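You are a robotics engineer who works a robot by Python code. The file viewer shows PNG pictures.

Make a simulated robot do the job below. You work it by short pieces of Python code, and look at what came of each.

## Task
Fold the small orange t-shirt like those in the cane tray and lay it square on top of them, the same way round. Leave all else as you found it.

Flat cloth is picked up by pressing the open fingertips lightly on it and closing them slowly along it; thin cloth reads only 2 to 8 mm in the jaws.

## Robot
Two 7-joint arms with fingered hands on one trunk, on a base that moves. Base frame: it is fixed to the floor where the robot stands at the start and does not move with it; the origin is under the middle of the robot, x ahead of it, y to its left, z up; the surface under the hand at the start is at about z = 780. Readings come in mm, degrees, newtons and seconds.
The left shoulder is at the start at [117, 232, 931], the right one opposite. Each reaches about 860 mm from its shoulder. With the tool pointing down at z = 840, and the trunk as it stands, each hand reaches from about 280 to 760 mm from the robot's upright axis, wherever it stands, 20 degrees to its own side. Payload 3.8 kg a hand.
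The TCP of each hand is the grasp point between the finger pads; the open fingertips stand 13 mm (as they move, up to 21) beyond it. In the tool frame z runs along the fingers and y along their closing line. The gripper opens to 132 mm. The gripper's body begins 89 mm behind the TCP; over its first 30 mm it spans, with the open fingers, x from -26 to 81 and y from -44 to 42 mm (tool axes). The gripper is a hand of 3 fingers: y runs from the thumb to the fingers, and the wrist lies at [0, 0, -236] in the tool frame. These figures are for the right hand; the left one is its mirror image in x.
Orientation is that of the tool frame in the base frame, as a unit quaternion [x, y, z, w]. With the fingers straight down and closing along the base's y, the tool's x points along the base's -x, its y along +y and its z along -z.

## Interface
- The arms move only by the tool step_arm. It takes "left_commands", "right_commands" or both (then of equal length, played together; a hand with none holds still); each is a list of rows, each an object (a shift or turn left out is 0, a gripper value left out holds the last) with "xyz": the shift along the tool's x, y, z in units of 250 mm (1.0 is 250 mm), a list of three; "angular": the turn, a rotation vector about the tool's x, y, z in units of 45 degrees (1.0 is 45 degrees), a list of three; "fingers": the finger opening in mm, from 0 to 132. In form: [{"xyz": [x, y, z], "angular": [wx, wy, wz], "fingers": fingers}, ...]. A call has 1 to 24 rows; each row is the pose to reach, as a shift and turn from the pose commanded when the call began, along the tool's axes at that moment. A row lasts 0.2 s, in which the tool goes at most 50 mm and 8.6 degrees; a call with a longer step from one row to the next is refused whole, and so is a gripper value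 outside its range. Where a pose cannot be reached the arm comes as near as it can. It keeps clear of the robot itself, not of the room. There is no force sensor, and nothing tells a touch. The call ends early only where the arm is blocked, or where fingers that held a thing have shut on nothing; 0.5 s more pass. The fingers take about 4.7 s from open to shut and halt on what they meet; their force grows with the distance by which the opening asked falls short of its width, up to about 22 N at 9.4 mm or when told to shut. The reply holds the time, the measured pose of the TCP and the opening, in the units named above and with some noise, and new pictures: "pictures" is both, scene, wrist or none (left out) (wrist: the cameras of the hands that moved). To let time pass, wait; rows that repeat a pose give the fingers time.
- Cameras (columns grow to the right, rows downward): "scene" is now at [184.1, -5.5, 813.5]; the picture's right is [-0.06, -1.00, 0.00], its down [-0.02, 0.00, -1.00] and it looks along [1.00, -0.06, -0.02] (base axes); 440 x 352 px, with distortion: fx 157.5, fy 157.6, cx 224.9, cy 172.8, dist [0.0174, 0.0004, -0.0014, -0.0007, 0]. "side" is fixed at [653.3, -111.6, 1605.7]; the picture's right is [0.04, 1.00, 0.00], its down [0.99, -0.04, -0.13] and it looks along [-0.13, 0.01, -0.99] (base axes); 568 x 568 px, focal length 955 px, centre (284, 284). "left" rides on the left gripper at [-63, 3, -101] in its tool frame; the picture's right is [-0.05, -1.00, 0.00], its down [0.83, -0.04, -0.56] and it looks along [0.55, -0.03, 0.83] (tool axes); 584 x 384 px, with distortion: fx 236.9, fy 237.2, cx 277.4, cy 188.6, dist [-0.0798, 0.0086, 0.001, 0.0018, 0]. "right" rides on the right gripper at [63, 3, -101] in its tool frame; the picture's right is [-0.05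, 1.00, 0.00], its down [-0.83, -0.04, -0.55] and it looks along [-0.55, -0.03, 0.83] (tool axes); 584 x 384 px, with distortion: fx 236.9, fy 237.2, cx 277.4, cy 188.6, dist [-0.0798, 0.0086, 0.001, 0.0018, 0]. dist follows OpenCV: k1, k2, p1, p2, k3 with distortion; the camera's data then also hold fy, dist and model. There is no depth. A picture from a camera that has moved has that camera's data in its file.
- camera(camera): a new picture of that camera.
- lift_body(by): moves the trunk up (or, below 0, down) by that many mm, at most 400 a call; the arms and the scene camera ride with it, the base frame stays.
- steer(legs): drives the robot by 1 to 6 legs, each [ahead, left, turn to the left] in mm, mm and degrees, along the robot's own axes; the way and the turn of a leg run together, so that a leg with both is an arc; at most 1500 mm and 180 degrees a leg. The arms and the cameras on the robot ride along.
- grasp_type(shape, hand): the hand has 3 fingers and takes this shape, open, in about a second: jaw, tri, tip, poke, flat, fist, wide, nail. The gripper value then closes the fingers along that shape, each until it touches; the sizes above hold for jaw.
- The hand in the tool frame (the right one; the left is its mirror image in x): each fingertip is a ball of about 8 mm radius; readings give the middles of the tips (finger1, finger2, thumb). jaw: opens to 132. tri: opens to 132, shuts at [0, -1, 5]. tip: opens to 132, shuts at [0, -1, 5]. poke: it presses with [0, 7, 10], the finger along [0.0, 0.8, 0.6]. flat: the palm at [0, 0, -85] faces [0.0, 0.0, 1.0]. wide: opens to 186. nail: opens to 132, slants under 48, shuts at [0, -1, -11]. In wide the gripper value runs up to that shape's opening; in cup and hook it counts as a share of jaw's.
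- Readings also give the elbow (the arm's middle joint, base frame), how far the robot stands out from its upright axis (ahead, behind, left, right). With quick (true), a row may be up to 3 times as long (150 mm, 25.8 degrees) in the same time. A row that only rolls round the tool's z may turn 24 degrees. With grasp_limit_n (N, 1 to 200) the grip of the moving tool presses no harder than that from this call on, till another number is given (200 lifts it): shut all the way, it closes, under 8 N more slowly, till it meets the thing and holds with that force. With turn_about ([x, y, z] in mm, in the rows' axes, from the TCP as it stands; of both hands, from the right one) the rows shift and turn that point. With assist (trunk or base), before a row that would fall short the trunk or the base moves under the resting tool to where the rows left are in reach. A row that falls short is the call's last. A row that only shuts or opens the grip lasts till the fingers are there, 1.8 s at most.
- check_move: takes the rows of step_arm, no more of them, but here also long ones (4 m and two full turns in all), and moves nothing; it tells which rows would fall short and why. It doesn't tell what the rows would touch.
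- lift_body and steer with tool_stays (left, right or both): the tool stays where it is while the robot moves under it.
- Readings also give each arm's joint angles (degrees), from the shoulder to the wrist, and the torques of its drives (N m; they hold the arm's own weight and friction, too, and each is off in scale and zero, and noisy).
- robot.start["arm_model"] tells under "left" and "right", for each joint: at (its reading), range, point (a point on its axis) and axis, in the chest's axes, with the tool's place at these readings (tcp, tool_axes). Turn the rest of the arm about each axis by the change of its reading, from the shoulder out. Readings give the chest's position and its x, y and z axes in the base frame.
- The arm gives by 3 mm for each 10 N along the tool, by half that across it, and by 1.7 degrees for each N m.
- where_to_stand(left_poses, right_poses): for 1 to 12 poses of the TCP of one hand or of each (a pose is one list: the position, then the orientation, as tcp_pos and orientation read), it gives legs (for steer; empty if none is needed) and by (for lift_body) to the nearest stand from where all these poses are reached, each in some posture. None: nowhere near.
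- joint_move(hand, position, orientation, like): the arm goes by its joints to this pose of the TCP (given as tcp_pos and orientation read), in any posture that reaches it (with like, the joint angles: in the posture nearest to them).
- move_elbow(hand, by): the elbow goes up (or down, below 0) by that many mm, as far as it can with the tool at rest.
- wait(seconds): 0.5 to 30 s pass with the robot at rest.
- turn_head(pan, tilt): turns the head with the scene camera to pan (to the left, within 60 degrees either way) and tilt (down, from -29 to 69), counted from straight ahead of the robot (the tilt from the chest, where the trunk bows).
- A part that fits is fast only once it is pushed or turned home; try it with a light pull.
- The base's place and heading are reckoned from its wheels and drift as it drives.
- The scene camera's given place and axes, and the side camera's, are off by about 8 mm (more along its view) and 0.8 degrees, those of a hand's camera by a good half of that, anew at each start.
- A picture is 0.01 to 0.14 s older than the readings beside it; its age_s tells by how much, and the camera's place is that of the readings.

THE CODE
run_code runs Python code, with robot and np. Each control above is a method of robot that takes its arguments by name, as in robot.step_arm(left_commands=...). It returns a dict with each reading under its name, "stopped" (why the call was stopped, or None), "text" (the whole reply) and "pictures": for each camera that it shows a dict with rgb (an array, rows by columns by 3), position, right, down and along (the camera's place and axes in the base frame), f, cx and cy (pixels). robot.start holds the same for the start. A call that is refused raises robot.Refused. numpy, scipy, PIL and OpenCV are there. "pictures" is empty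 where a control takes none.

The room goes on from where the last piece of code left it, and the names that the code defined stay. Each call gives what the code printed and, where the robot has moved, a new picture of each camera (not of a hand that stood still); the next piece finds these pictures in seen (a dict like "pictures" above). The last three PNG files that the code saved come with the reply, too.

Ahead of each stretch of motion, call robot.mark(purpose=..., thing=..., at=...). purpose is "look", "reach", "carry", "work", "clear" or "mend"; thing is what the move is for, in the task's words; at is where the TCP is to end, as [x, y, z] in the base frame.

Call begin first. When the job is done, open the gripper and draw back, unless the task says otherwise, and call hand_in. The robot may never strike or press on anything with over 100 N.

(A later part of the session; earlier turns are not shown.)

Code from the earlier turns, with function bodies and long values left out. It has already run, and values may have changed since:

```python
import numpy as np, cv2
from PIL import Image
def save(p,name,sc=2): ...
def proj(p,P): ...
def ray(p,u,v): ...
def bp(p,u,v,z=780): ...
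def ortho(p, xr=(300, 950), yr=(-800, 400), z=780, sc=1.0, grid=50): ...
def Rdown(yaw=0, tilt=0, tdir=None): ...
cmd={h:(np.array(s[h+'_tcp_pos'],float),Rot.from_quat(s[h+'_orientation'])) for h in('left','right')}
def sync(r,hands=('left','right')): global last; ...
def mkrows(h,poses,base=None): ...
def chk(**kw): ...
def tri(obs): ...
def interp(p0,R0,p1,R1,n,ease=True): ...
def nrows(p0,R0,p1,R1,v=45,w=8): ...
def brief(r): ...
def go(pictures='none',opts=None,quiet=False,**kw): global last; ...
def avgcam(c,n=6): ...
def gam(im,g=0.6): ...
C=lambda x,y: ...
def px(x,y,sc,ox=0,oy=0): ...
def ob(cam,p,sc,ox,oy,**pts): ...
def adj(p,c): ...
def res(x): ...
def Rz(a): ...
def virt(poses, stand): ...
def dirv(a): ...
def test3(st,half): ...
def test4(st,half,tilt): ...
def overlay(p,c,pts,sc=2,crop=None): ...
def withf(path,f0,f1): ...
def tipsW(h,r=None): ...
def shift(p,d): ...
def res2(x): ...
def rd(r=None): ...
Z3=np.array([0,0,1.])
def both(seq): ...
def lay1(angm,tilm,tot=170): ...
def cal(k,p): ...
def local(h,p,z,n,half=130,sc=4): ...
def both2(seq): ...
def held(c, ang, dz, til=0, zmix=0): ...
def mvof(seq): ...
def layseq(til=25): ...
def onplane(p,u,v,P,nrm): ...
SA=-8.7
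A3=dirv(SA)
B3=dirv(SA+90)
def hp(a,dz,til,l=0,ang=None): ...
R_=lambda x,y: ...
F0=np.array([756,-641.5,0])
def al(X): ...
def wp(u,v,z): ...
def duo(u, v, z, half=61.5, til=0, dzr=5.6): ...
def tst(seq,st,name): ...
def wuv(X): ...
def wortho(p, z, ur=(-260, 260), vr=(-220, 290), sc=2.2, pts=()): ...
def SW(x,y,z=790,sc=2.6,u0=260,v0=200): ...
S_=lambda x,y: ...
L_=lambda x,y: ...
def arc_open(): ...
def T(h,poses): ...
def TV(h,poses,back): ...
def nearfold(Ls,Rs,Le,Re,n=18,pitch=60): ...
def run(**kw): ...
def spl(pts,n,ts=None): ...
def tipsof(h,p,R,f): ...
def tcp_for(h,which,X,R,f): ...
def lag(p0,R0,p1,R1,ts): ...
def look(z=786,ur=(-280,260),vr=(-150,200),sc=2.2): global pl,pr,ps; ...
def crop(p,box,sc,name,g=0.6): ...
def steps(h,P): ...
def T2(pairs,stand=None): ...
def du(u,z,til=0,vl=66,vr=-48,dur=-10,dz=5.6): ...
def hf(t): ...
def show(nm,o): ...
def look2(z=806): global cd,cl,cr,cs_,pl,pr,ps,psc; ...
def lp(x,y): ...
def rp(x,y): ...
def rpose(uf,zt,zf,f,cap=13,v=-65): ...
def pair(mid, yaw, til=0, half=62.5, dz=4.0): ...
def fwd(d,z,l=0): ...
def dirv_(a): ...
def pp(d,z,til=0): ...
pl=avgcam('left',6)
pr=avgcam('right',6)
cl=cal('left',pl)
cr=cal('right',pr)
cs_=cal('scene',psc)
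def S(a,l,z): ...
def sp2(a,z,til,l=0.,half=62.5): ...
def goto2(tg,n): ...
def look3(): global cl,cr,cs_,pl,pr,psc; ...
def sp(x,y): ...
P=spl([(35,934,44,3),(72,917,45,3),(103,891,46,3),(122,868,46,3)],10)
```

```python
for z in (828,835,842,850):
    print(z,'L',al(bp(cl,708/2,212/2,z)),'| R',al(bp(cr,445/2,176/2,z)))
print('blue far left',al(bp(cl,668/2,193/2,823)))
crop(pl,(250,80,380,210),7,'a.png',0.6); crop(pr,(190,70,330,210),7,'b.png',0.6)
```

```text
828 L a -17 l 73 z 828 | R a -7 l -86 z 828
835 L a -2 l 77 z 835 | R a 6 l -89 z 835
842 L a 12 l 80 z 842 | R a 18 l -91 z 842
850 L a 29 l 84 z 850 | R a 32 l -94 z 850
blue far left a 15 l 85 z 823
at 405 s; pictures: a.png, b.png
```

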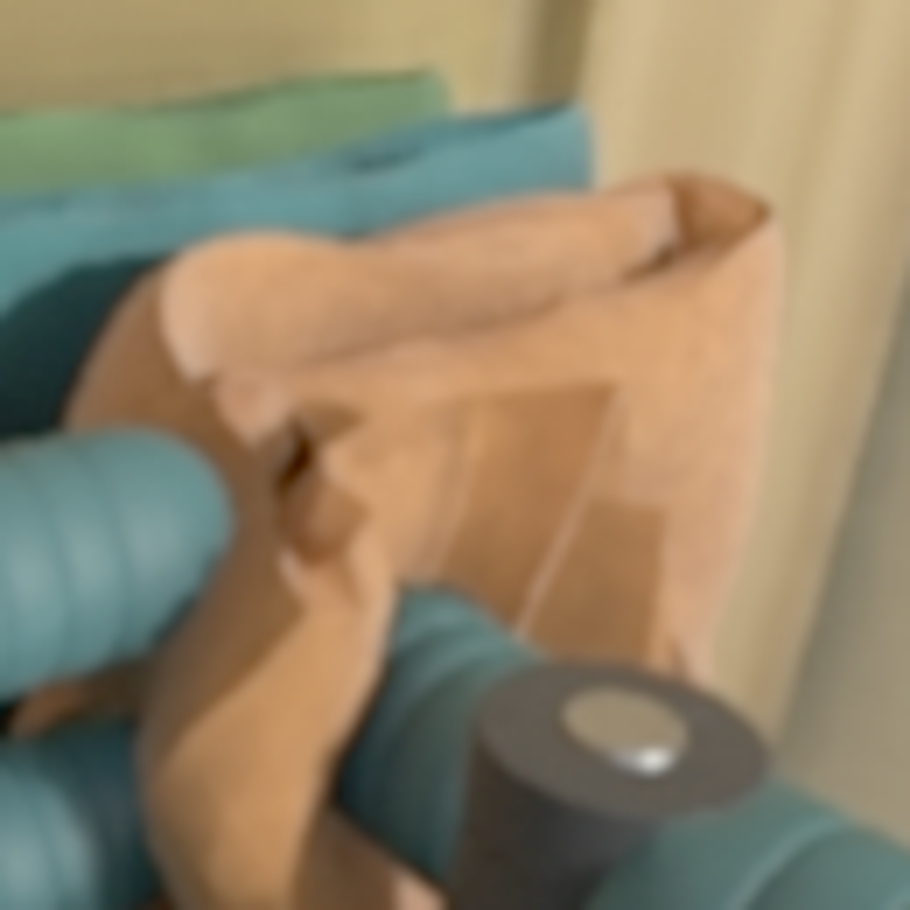

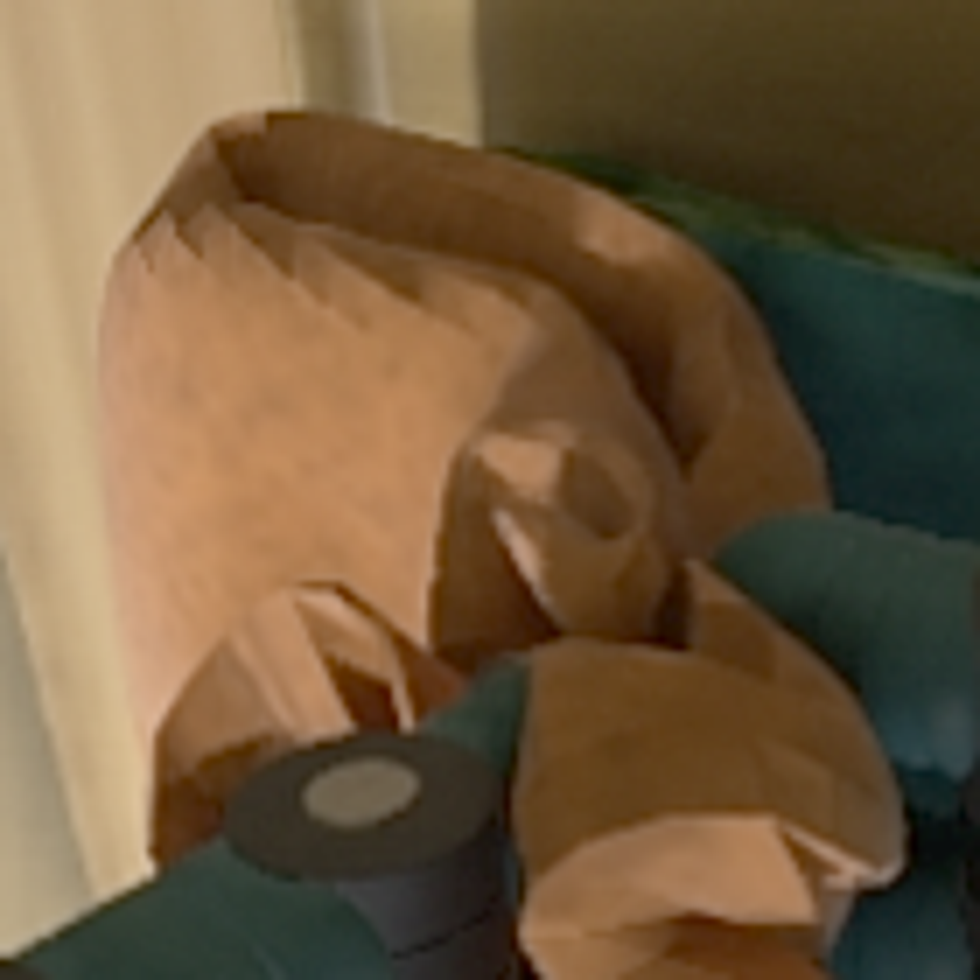

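```python
def Qs(til): return Rdown(SA+90,til,SA)
def hp(h,which,a,l,z,til,f):
    Q=Qs(til); return (tcp_for(h,which,S(a,l,z),Q,f),Q,f)
L=[(p,Q,0) for p,Q in interp(*cmd['left'],S(131,61.5,860),Qs(46),4)]
R=[(p,Q,0) for p,Q in interp(*cmd['right'],S(127,-63.5,865),Qs(46),4)]
run(left=L,right=R)
print([al(t) for t in tipsW('left')],[al(t) for t in tipsW('right')])
n=12
t=np.arange(1,n+1)/n
gap=np.interp(t,[0,1],[11,68]); til=np.interp(t,[0,.2,.45,.75,1],[46,41,29,11,2])
af=np.interp(t,[0,.2,.5,1],[0,5,13,22]); zf=np.interp(t,[0,.25,.6,1],[0,0.5,7,17])
fL=tipsof('left',*cmd['left'],11)[:2].mean(0); fR=tipsof('right',*cmd['right'],11)[:2].mean(0)
L=[(tcp_for('left','fingers',fL-A3*a+Z3*z,Qs(k),g),Qs(k),g) for a,z,k,g in zip(af,zf,til,gap)]
R=[(tcp_for('right','fingers',fR-A3*a+Z3*z,Qs(k),g),Qs(k),g) for a,z,k,g in zip(af,zf,til,gap)]
for q in L[::2]+[L[-1]]: print([al(t) for t in tipsof('left',*q)[1:]])
robot.mark(purpose='work',thing='orange t-shirt, lay the collar end down flat on the stack',at=L[-1][0].round().tolist())
run(left=L,right=R); rd(); look3()
print([al(t) for t in tipsW('left')],[al(t) for t in tipsW('right')])
```

```text
['a 136 l 73 z 851', 'a 136 l 48 z 849', 'a 121 l 61 z 864'] ['a 131 l -76 z 856', 'a 131 l -52 z 854', 'a 118 l -64 z 870']
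['a 139 l 49 z 847', 'a 116 l 61 z 870']
['a 143 l 49 z 847', 'a 111 l 61 z 874']
['a 148 l 49 z 850', 'a 104 l 61 z 878']
['a 151 l 49 z 854', 'a 94 l 61 z 876']
['a 154 l 49 z 858', 'a 85 l 61 z 872']
['a 157 l 49 z 862', 'a 77 l 61 z 870']
['a 159 l 49 z 864', 'a 74 l 61 z 868']
left dz -0.1 z 870.2 gap 66.9 tips [[-11.7, 40.9, 6.6], [12.3, 40.8, 5.6], [0.1, -42.1, 3.4]] tq [11.63, 3.8, 8.14, 0.85, -0.24, -0.04, 0.05]
right dz -0.1 z 875.2 gap 67.2 tips [[11.7, 42.0, 5.0], [-12.3, 40.8, 5.0], [0.0, -43.0, 4.1]] tq [16.32, 3.81, 6.28, -0.84, -0.12, 0.07, -0.03]
['a 157 l 72 z 862', 'a 157 l 48 z 863', 'a 74 l 60 z 868'] ['a 155 l -76 z 869', 'a 154 l -52 z 869', 'a 70 l -64 z 872']
at 412 s; pictures: scene, right, left, side, a.png, b.png, c.png
```

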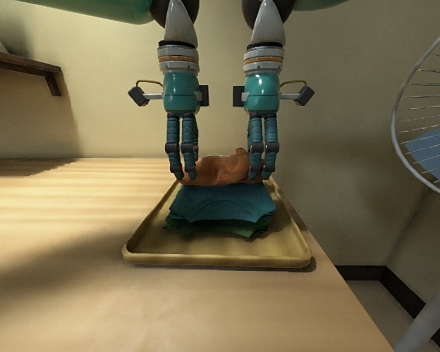

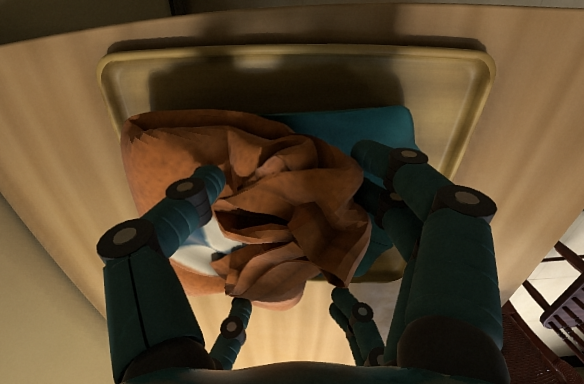

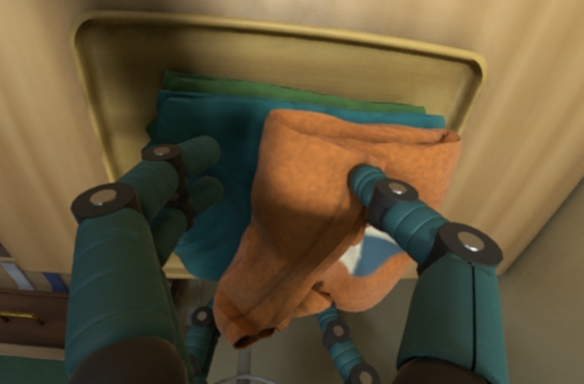

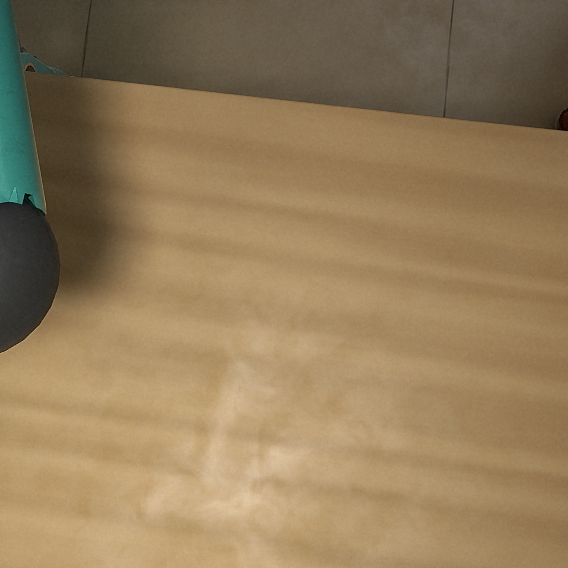

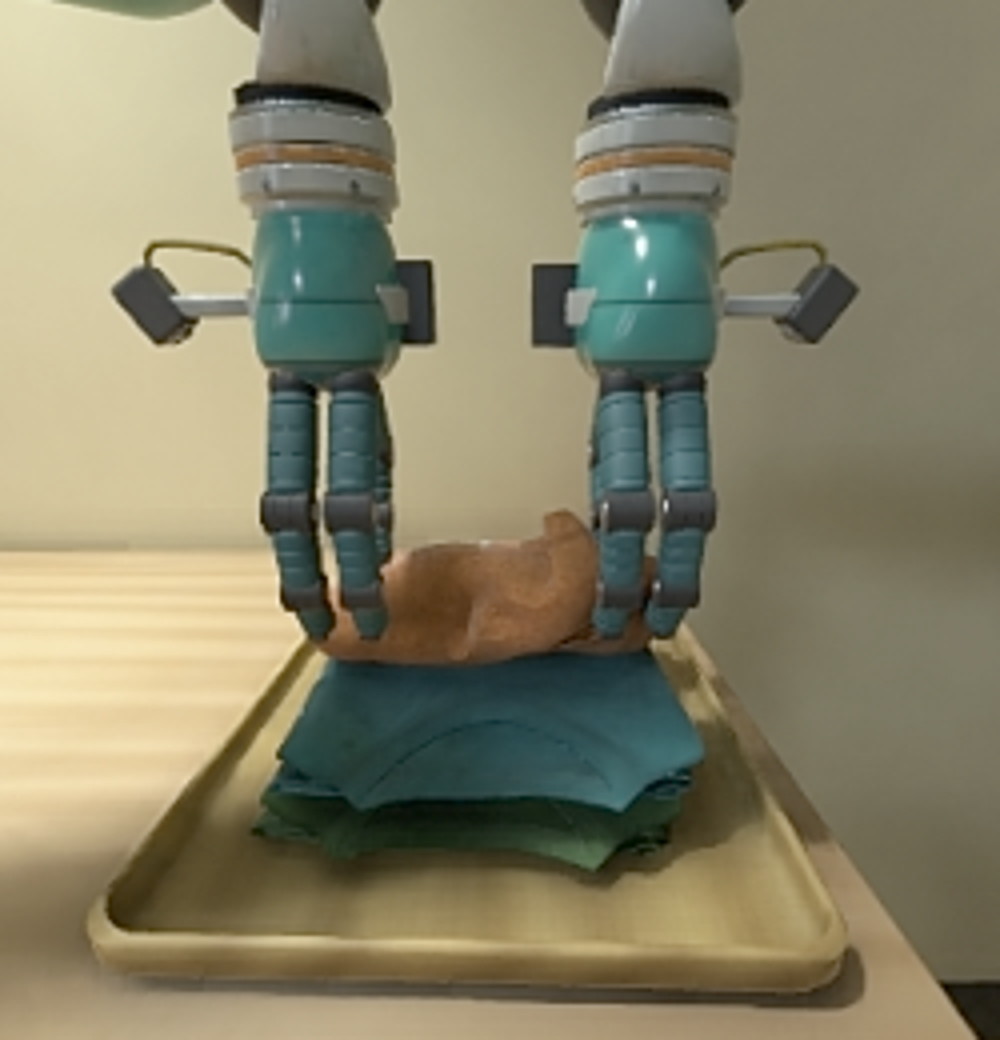

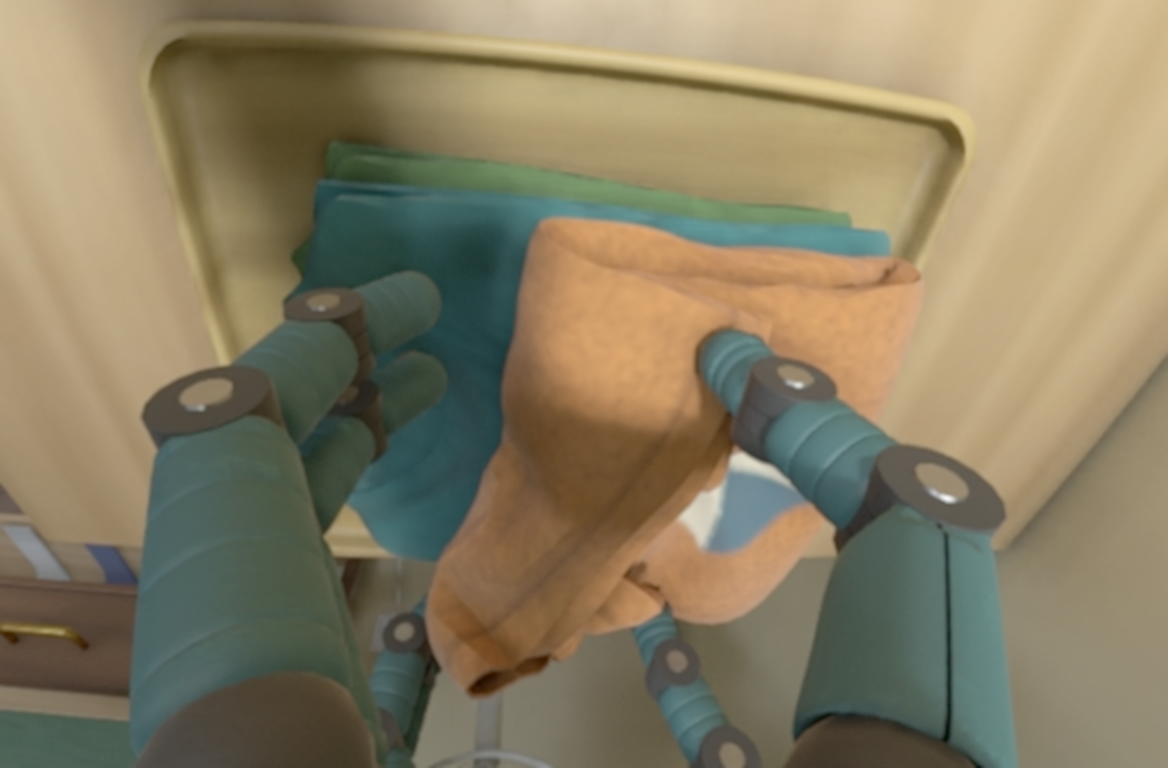

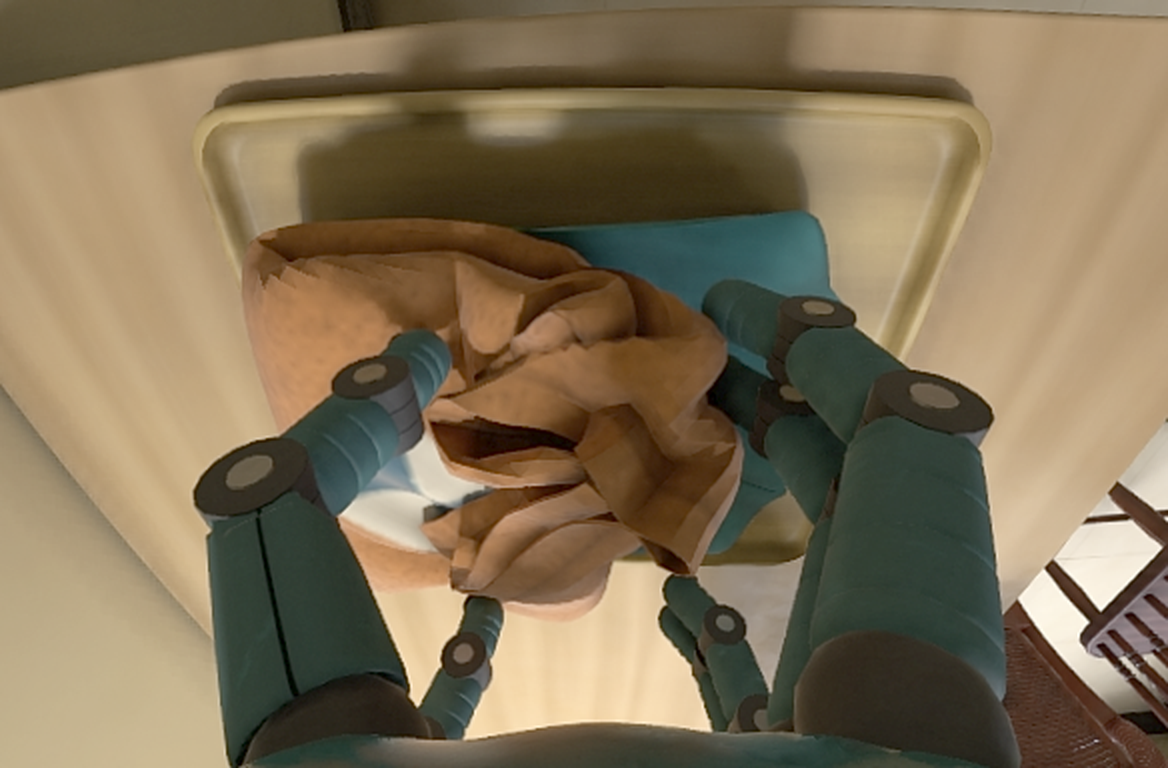

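```python
pl=avgcam('left',10); pr=avgcam('right',10); cl=cal('left',pl); cr=cal('right',pr)
crop(pl,(200,95,470,365),4,'a.png',0.55); crop(pr,(115,95,385,365),4,'b.png',0.5)
def sortho(p,z,ar=(-40,260),lr=(-130,130),sc=3.5,pts=()):
    H=int((ar[1]-ar[0])*sc);W=int((lr[1]-lr[0])*sc)
    aa,ll=np.meshgrid(ar[0]+(np.arange(H)+.5)/sc,lr[1]-(np.arange(W)+.5)/sc,indexing='ij')
    X=F0-aa[...,None]*A3+ll[...,None]*B3; X[...,2]=z
    q=np.nan_to_num(proj(p,X),nan=-100).astype(np.float32)
    im=gam(cv2.remap(np.ascontiguousarray(p['rgb']),q[...,0],q[...,1],cv2.INTER_CUBIC),0.55); ov=im.copy()
    for a in range(0,ar[1],50): cv2.line(ov,(0,int((a-ar[0])*sc)),(W,int((a-ar[0])*sc)),(255,255,255),1)
    for l in range(-100,101,50): cv2.line(ov,(int((lr[1]-l)*sc),0),(int((lr[1]-l)*sc),H),(255,255,255),1)
    im=cv2.addWeighted(im,0.75,ov,0.25,0)
    for a in range(0,ar[1],50): cv2.putText(im,str(a),(2,int((a-ar[0])*sc)+4),0,0.45,(255,255,0),1)
    for l in range(-100,101,50): cv2.putText(im,str(l),(int((lr[1]-l)*sc)-12,12),0,0.45,(255,255,0),1)
    for t in pts: cv2.circle(im,(int((lr[1]-(t-F0)[:2]@B3[:2])*sc),int(((F0-t)[:2]@A3[:2]-ar[0])*sc)),int(4*sc),(255,0,0),1)
    return im
def both(z,name='c.png',sc=2.6):
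    Image.fromarray(np.hstack([sortho(cl,z,sc=sc,pts=list(tipsW('left'))),sortho(cr,z,sc=sc,pts=list(tipsW('right')))])).save(name)
both(850)
```

```text
at 414 s; pictures: a.png, b.png, c.png
```

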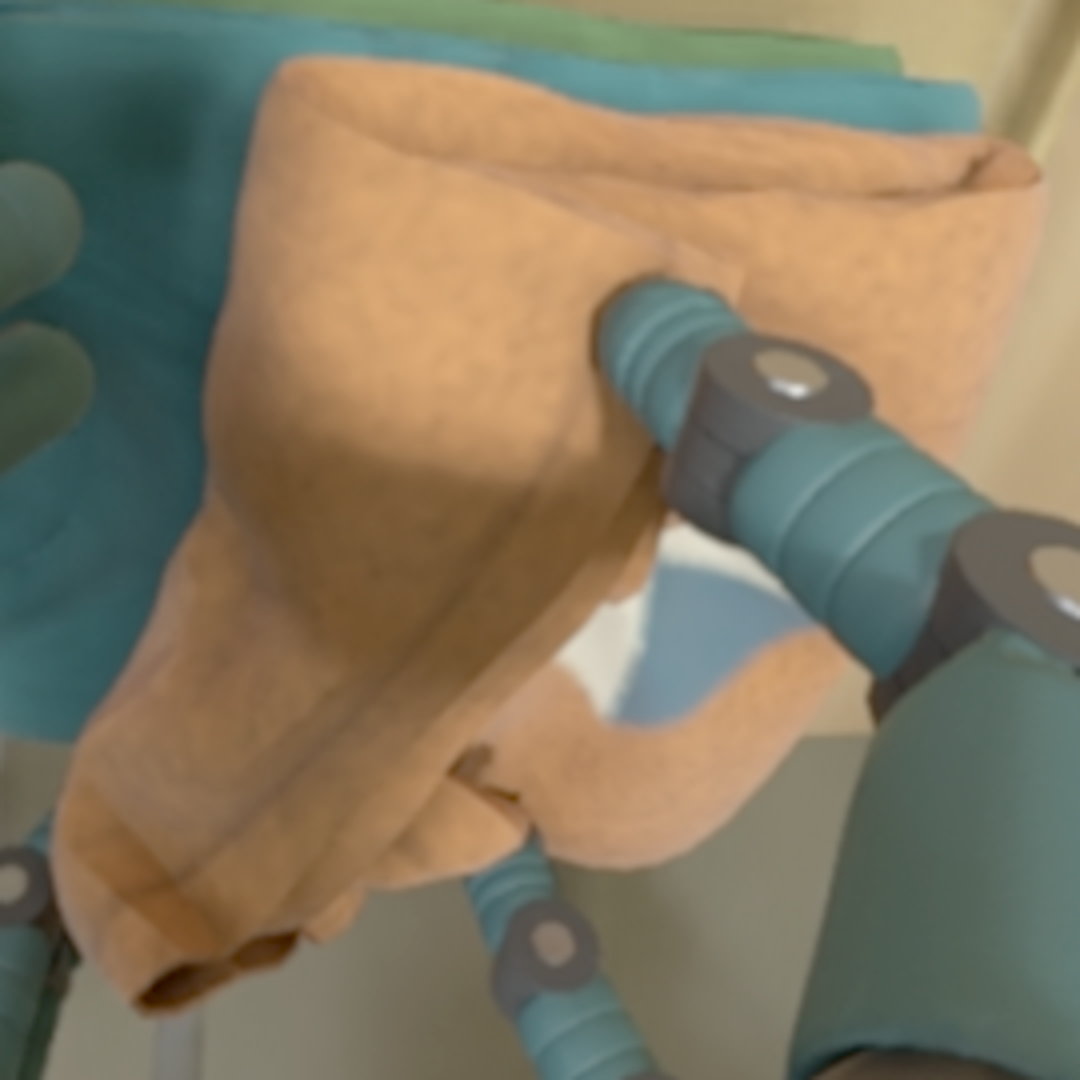

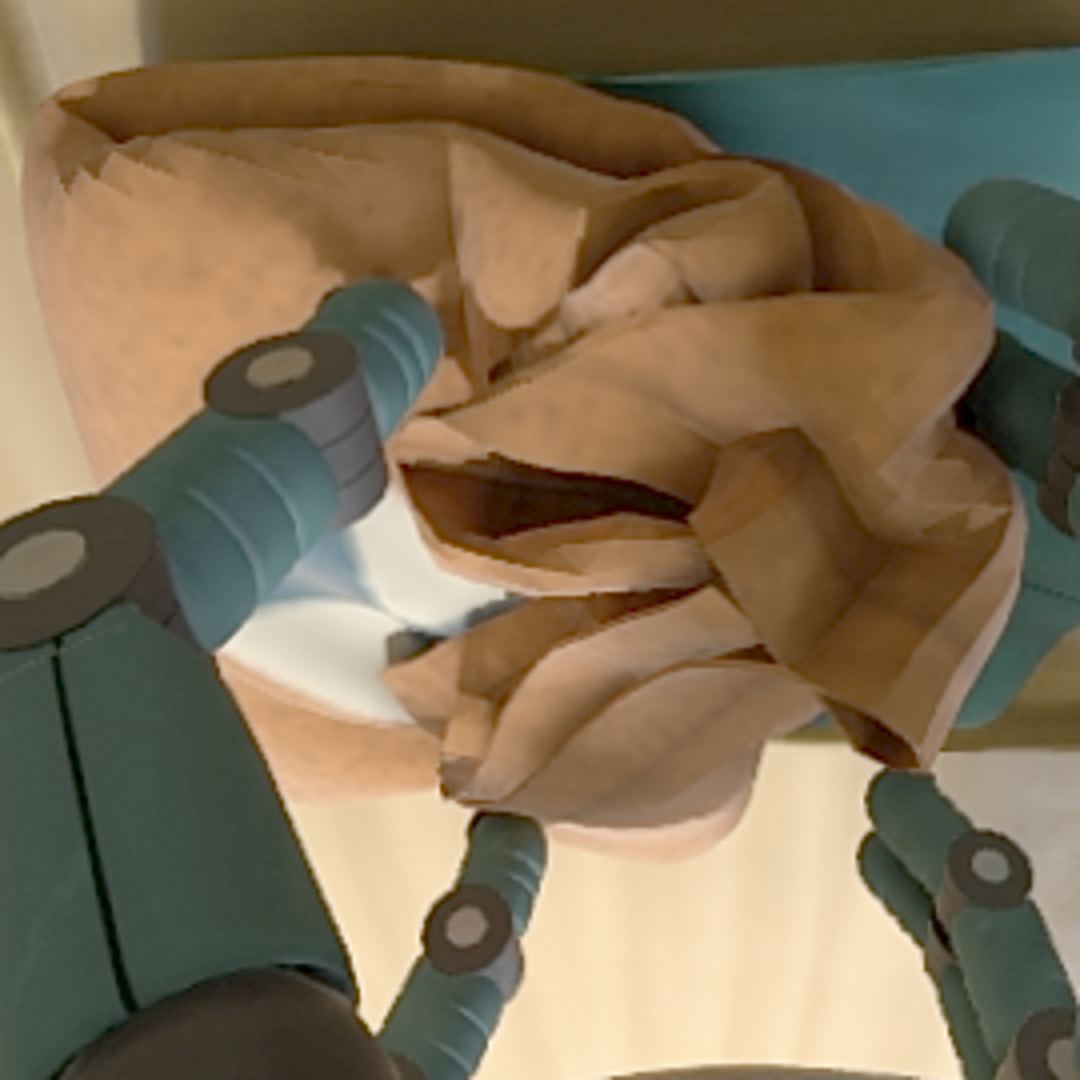

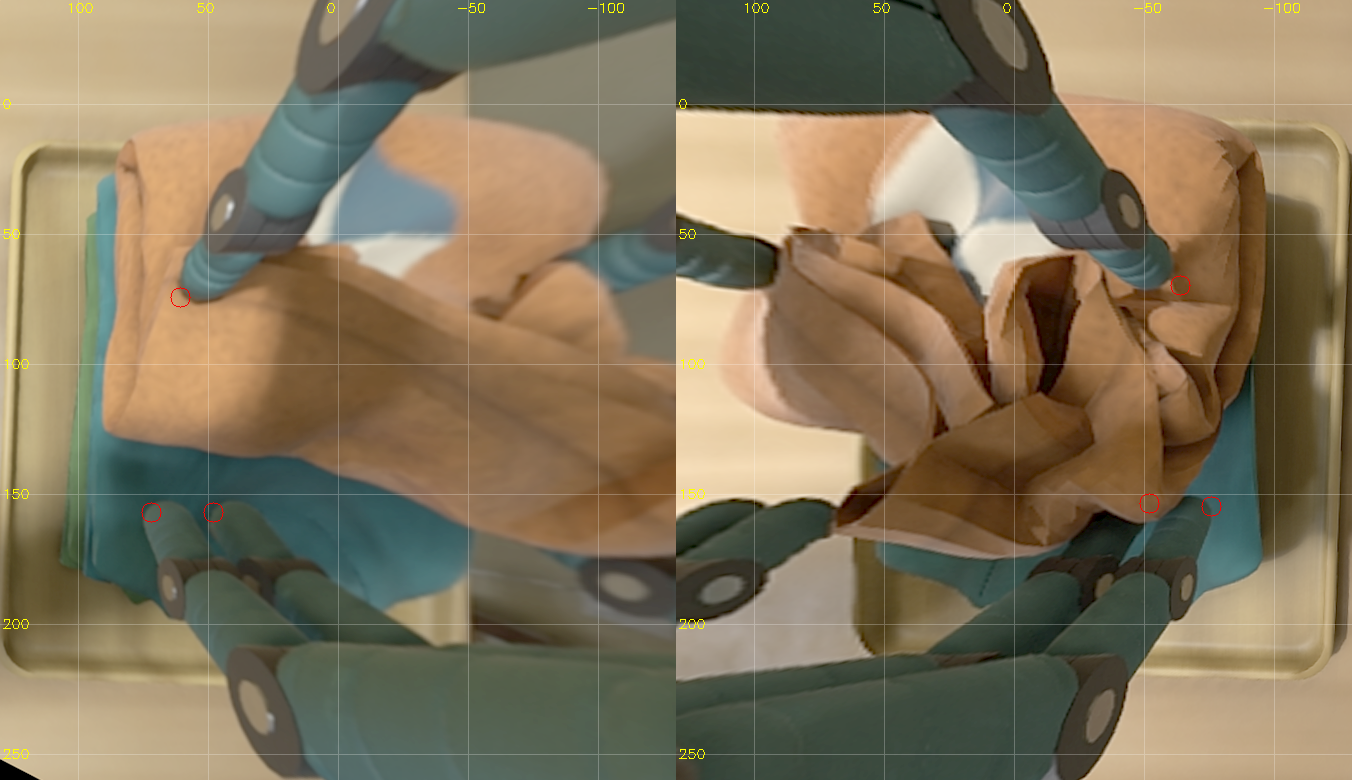

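```python
n=16
A=spl([(74,868,2),(52,868,-4),(43,858,-9),(62,855.5,-12),(100,856,-12),(135,856,-12)],n,[0,.2,.38,.56,.79,1])
B=spl([(70,872,2),(66,870,-4),(64,866,-9),(76,865,-12),(108,865,-12),(140,865,-12)],n,[0,.2,.38,.56,.79,1])
L=[hp('left','thumb',a[0],59,a[1],a[2],68) for a in A]; R=[hp('right','thumb',b[0],-61,b[1],b[2],68) for b in B]
robot.mark(purpose='work',thing='orange t-shirt, turn the collar end out flat on the stack',at=L[-1][0].round().tolist())
run(left=L,right=R); rd(); look3()
print([al(t) for t in tipsW('left')],[al(t) for t in tipsW('right')])
```

```text
left dz 0.5 z 869.4 gap 68.3 tips [[-11.6, 42.6, 6.2], [12.3, 40.8, 5.6], [-0.1, -42.8, 4.0]] tq [12.13, 4.14, 8.24, 0.55, 0.07, 0.02, -0.11]
right dz 0.0 z 877.9 gap 67.5 tips [[11.7, 42.0, 5.0], [-12.3, 40.8, 5.0], [0.0, -43.0, 4.1]] tq [16.4, 3.79, 6.25, -1.22, 0.23, -0.1, -0.07]
['a 219 l 70 z 872', 'a 218 l 46 z 873', 'a 136 l 58 z 856'] ['a 223 l -74 z 882', 'a 222 l -50 z 882', 'a 140 l -62 z 865']
at 418 s; pictures: scene, right, left, side, a.png, b.png, c.png
```

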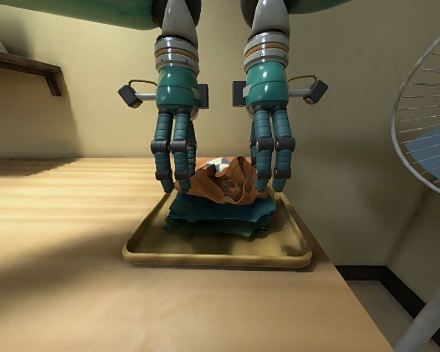

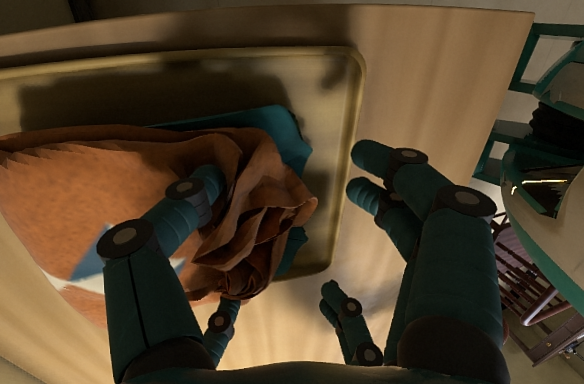

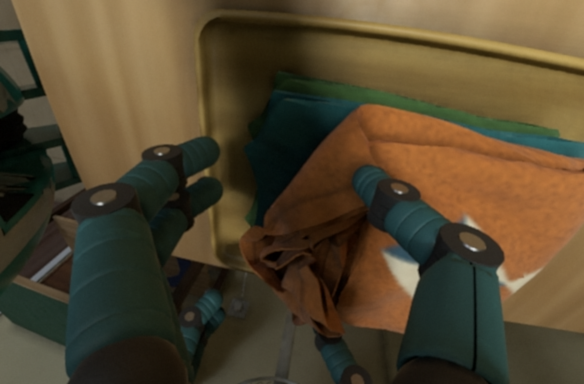

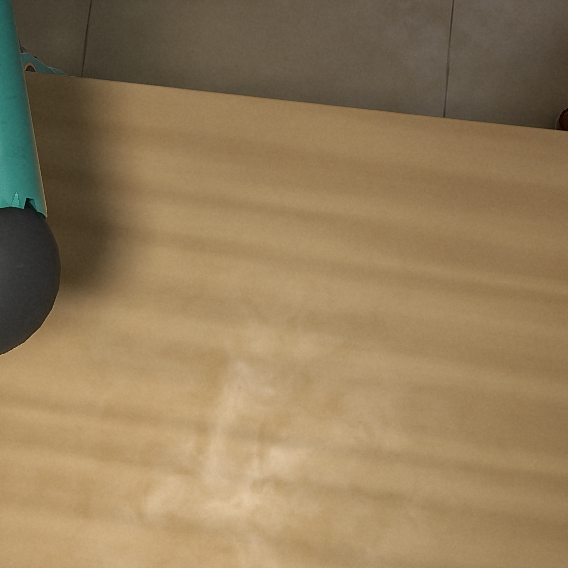

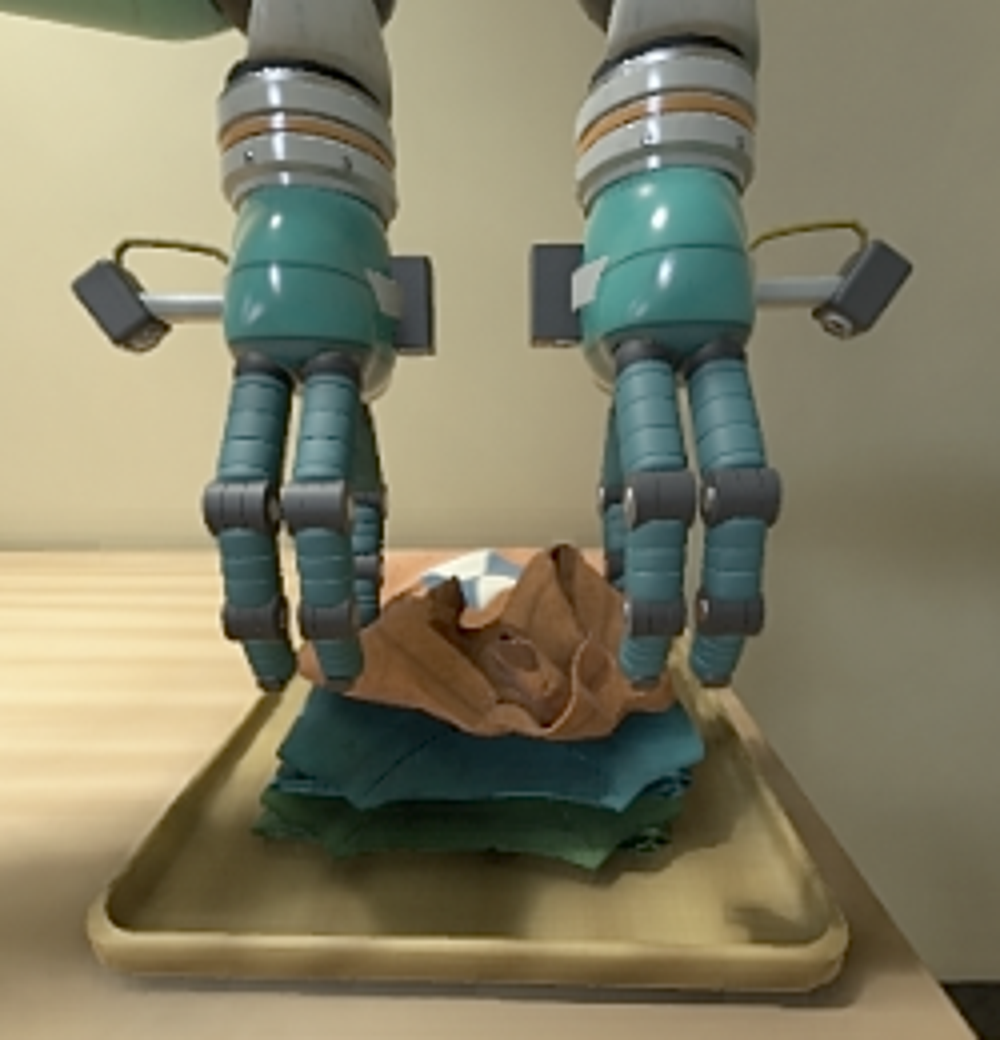

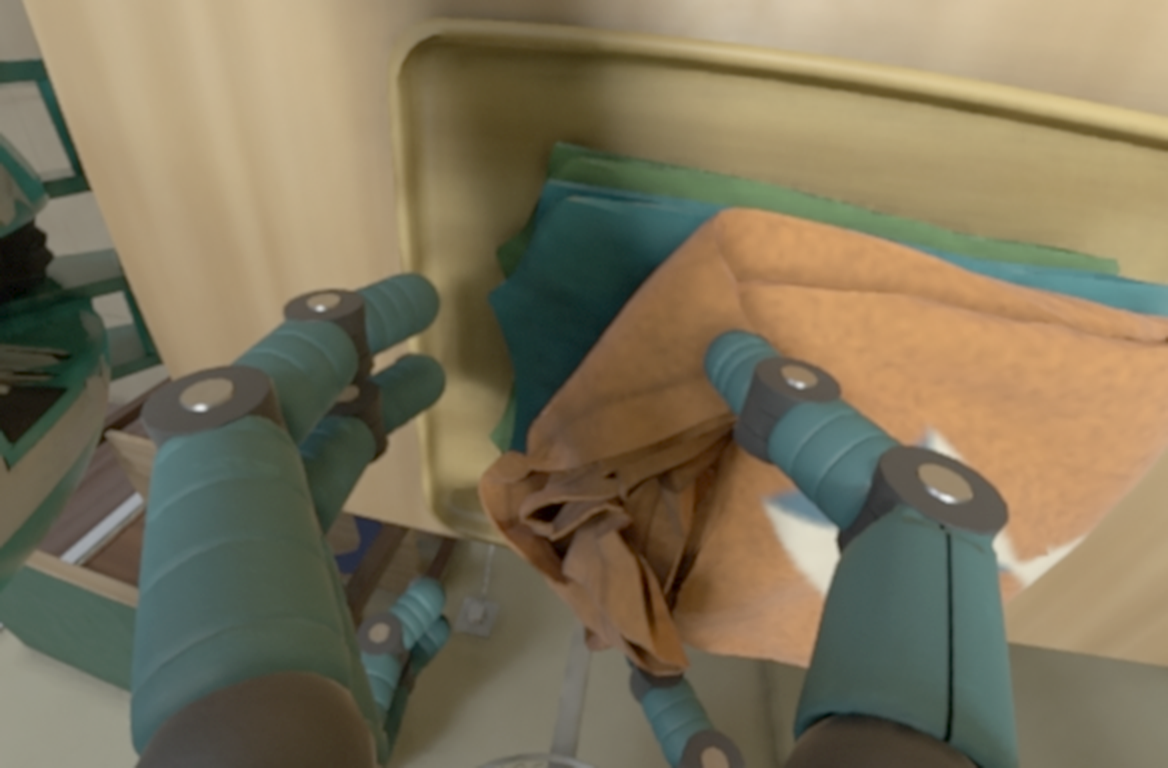

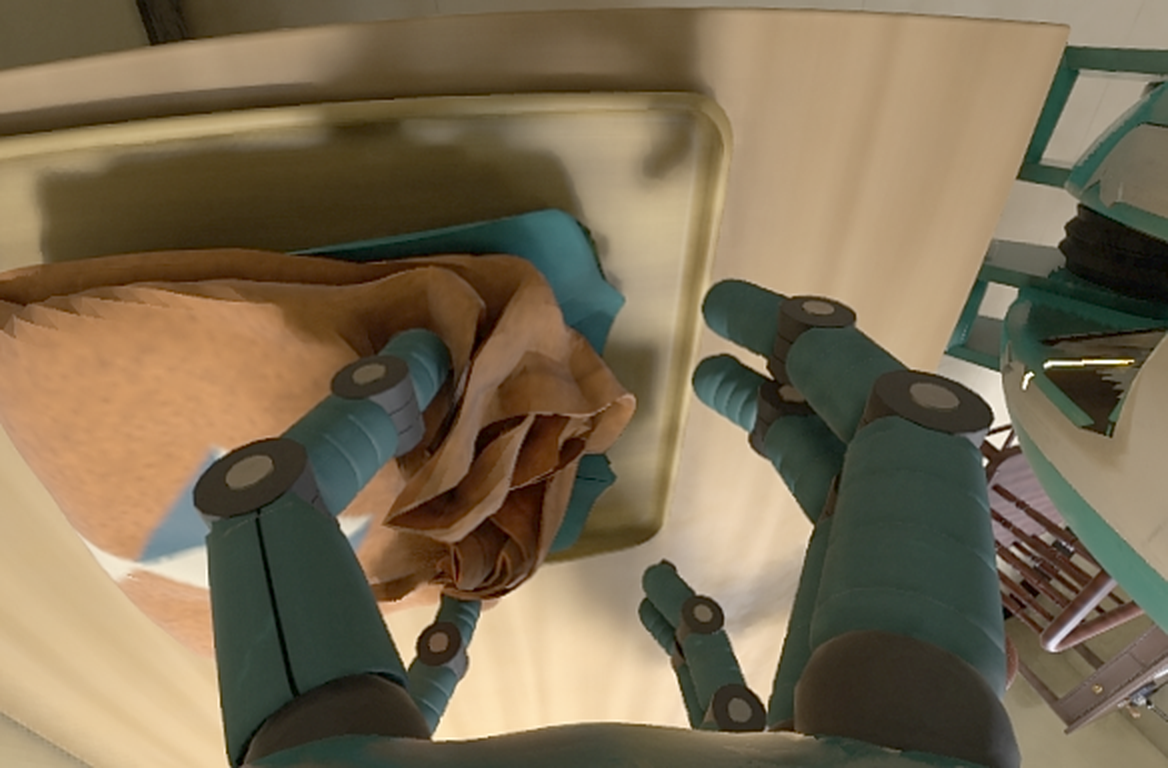

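```python
pl=avgcam('left',10); pr=avgcam('right',10); cl=cal('left',pl); cr=cal('right',pr)
crop(pl,(220,90,470,350),4,'a.png',0.5); crop(pr,(110,100,350,330),4,'b.png',0.5); both(852)
```

```text
at 418 s; pictures: a.png, b.png, c.png
```

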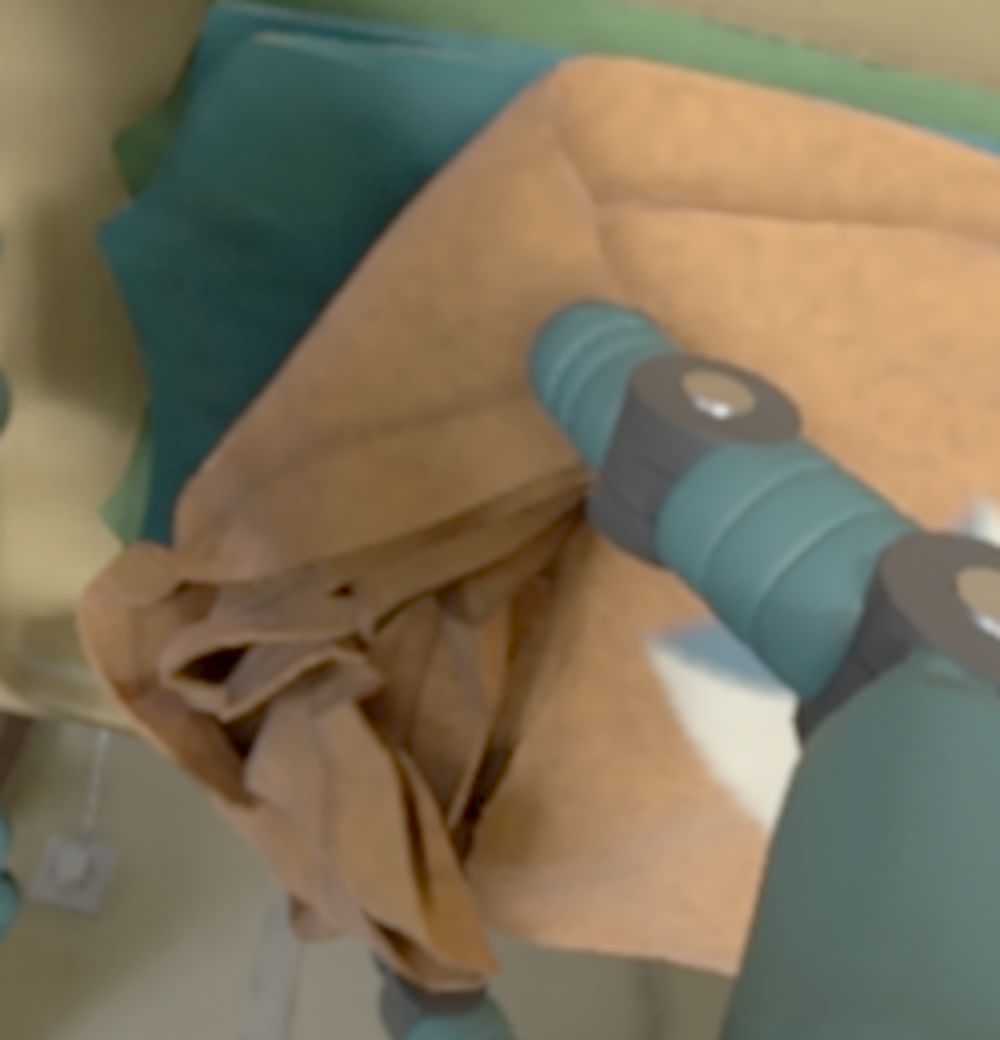

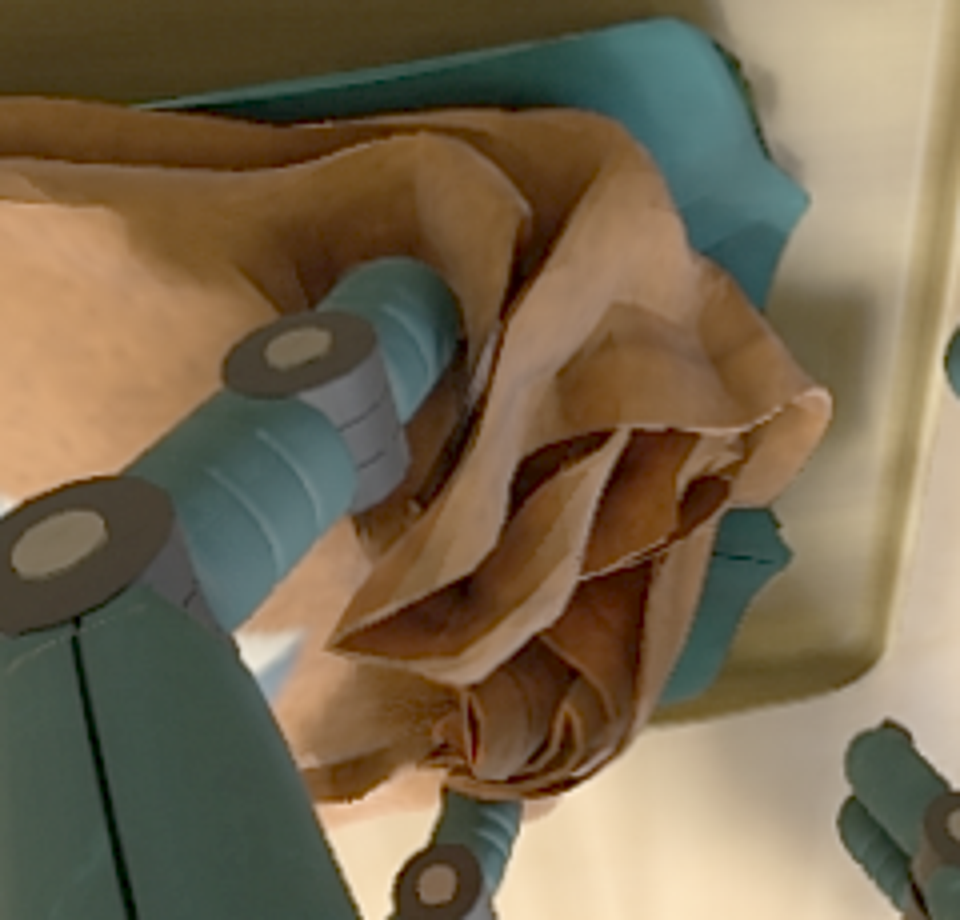

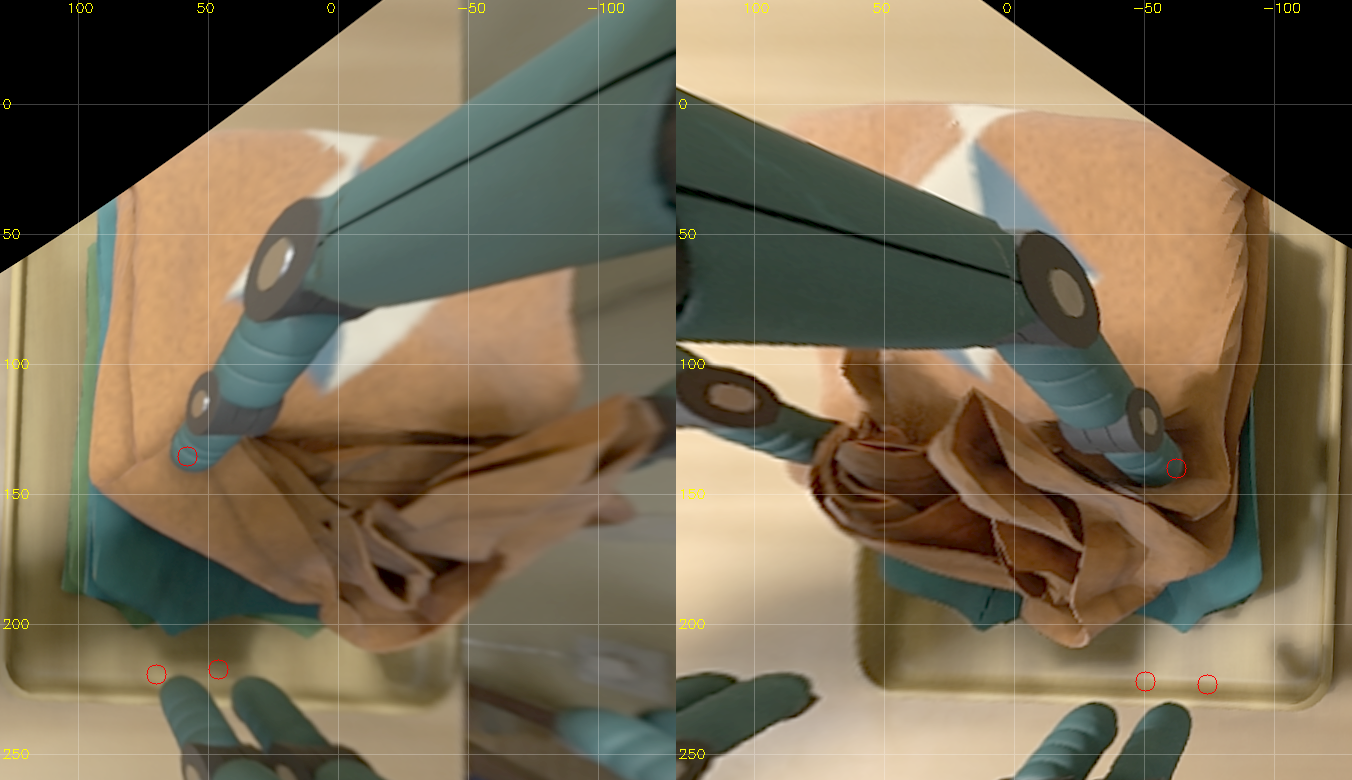

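```python
n=10
A=spl([(135,59,856),(162,67,854),(190,73,849)],n); B=spl([(140,-61,865),(168,-60,863),(196,-59,859)],n)
L=[hp('left','thumb',*a,-12,68) for a in A]; R=[hp('right','thumb',*b,-12,68) for b in B]
robot.mark(purpose='work',thing='orange t-shirt, turn the collar end out flat on the stack',at=L[-1][0].round().tolist())
run(left=L,right=R); rd(); look3(); both(848,'b.png')
print([al(t) for t in tipsW('left')],[al(t) for t in tipsW('right')])
```

```text
left dz 0.3 z 862.2 gap 68.0 tips [[-11.6, 42.6, 6.2], [12.3, 40.8, 5.6], [-0.1, -42.8, 4.0]] tq [11.18, 3.87, 7.94, 0.19, -0.02, 0.13, 0.05]
right dz -0.5 z 871.4 gap 67.5 tips [[11.7, 42.0, 5.0], [-12.3, 40.8, 5.0], [0.0, -43.0, 4.1]] tq [15.58, 3.86, 6.21, -0.66, 0.29, -0.1, -0.03]
['a 274 l 83 z 865', 'a 272 l 59 z 865', 'a 190 l 72 z 849'] ['a 279 l -72 z 875', 'a 278 l -48 z 875', 'a 196 l -60 z 858']
at 421 s; pictures: scene, right, left, side, a.png, c.png, b.png
```

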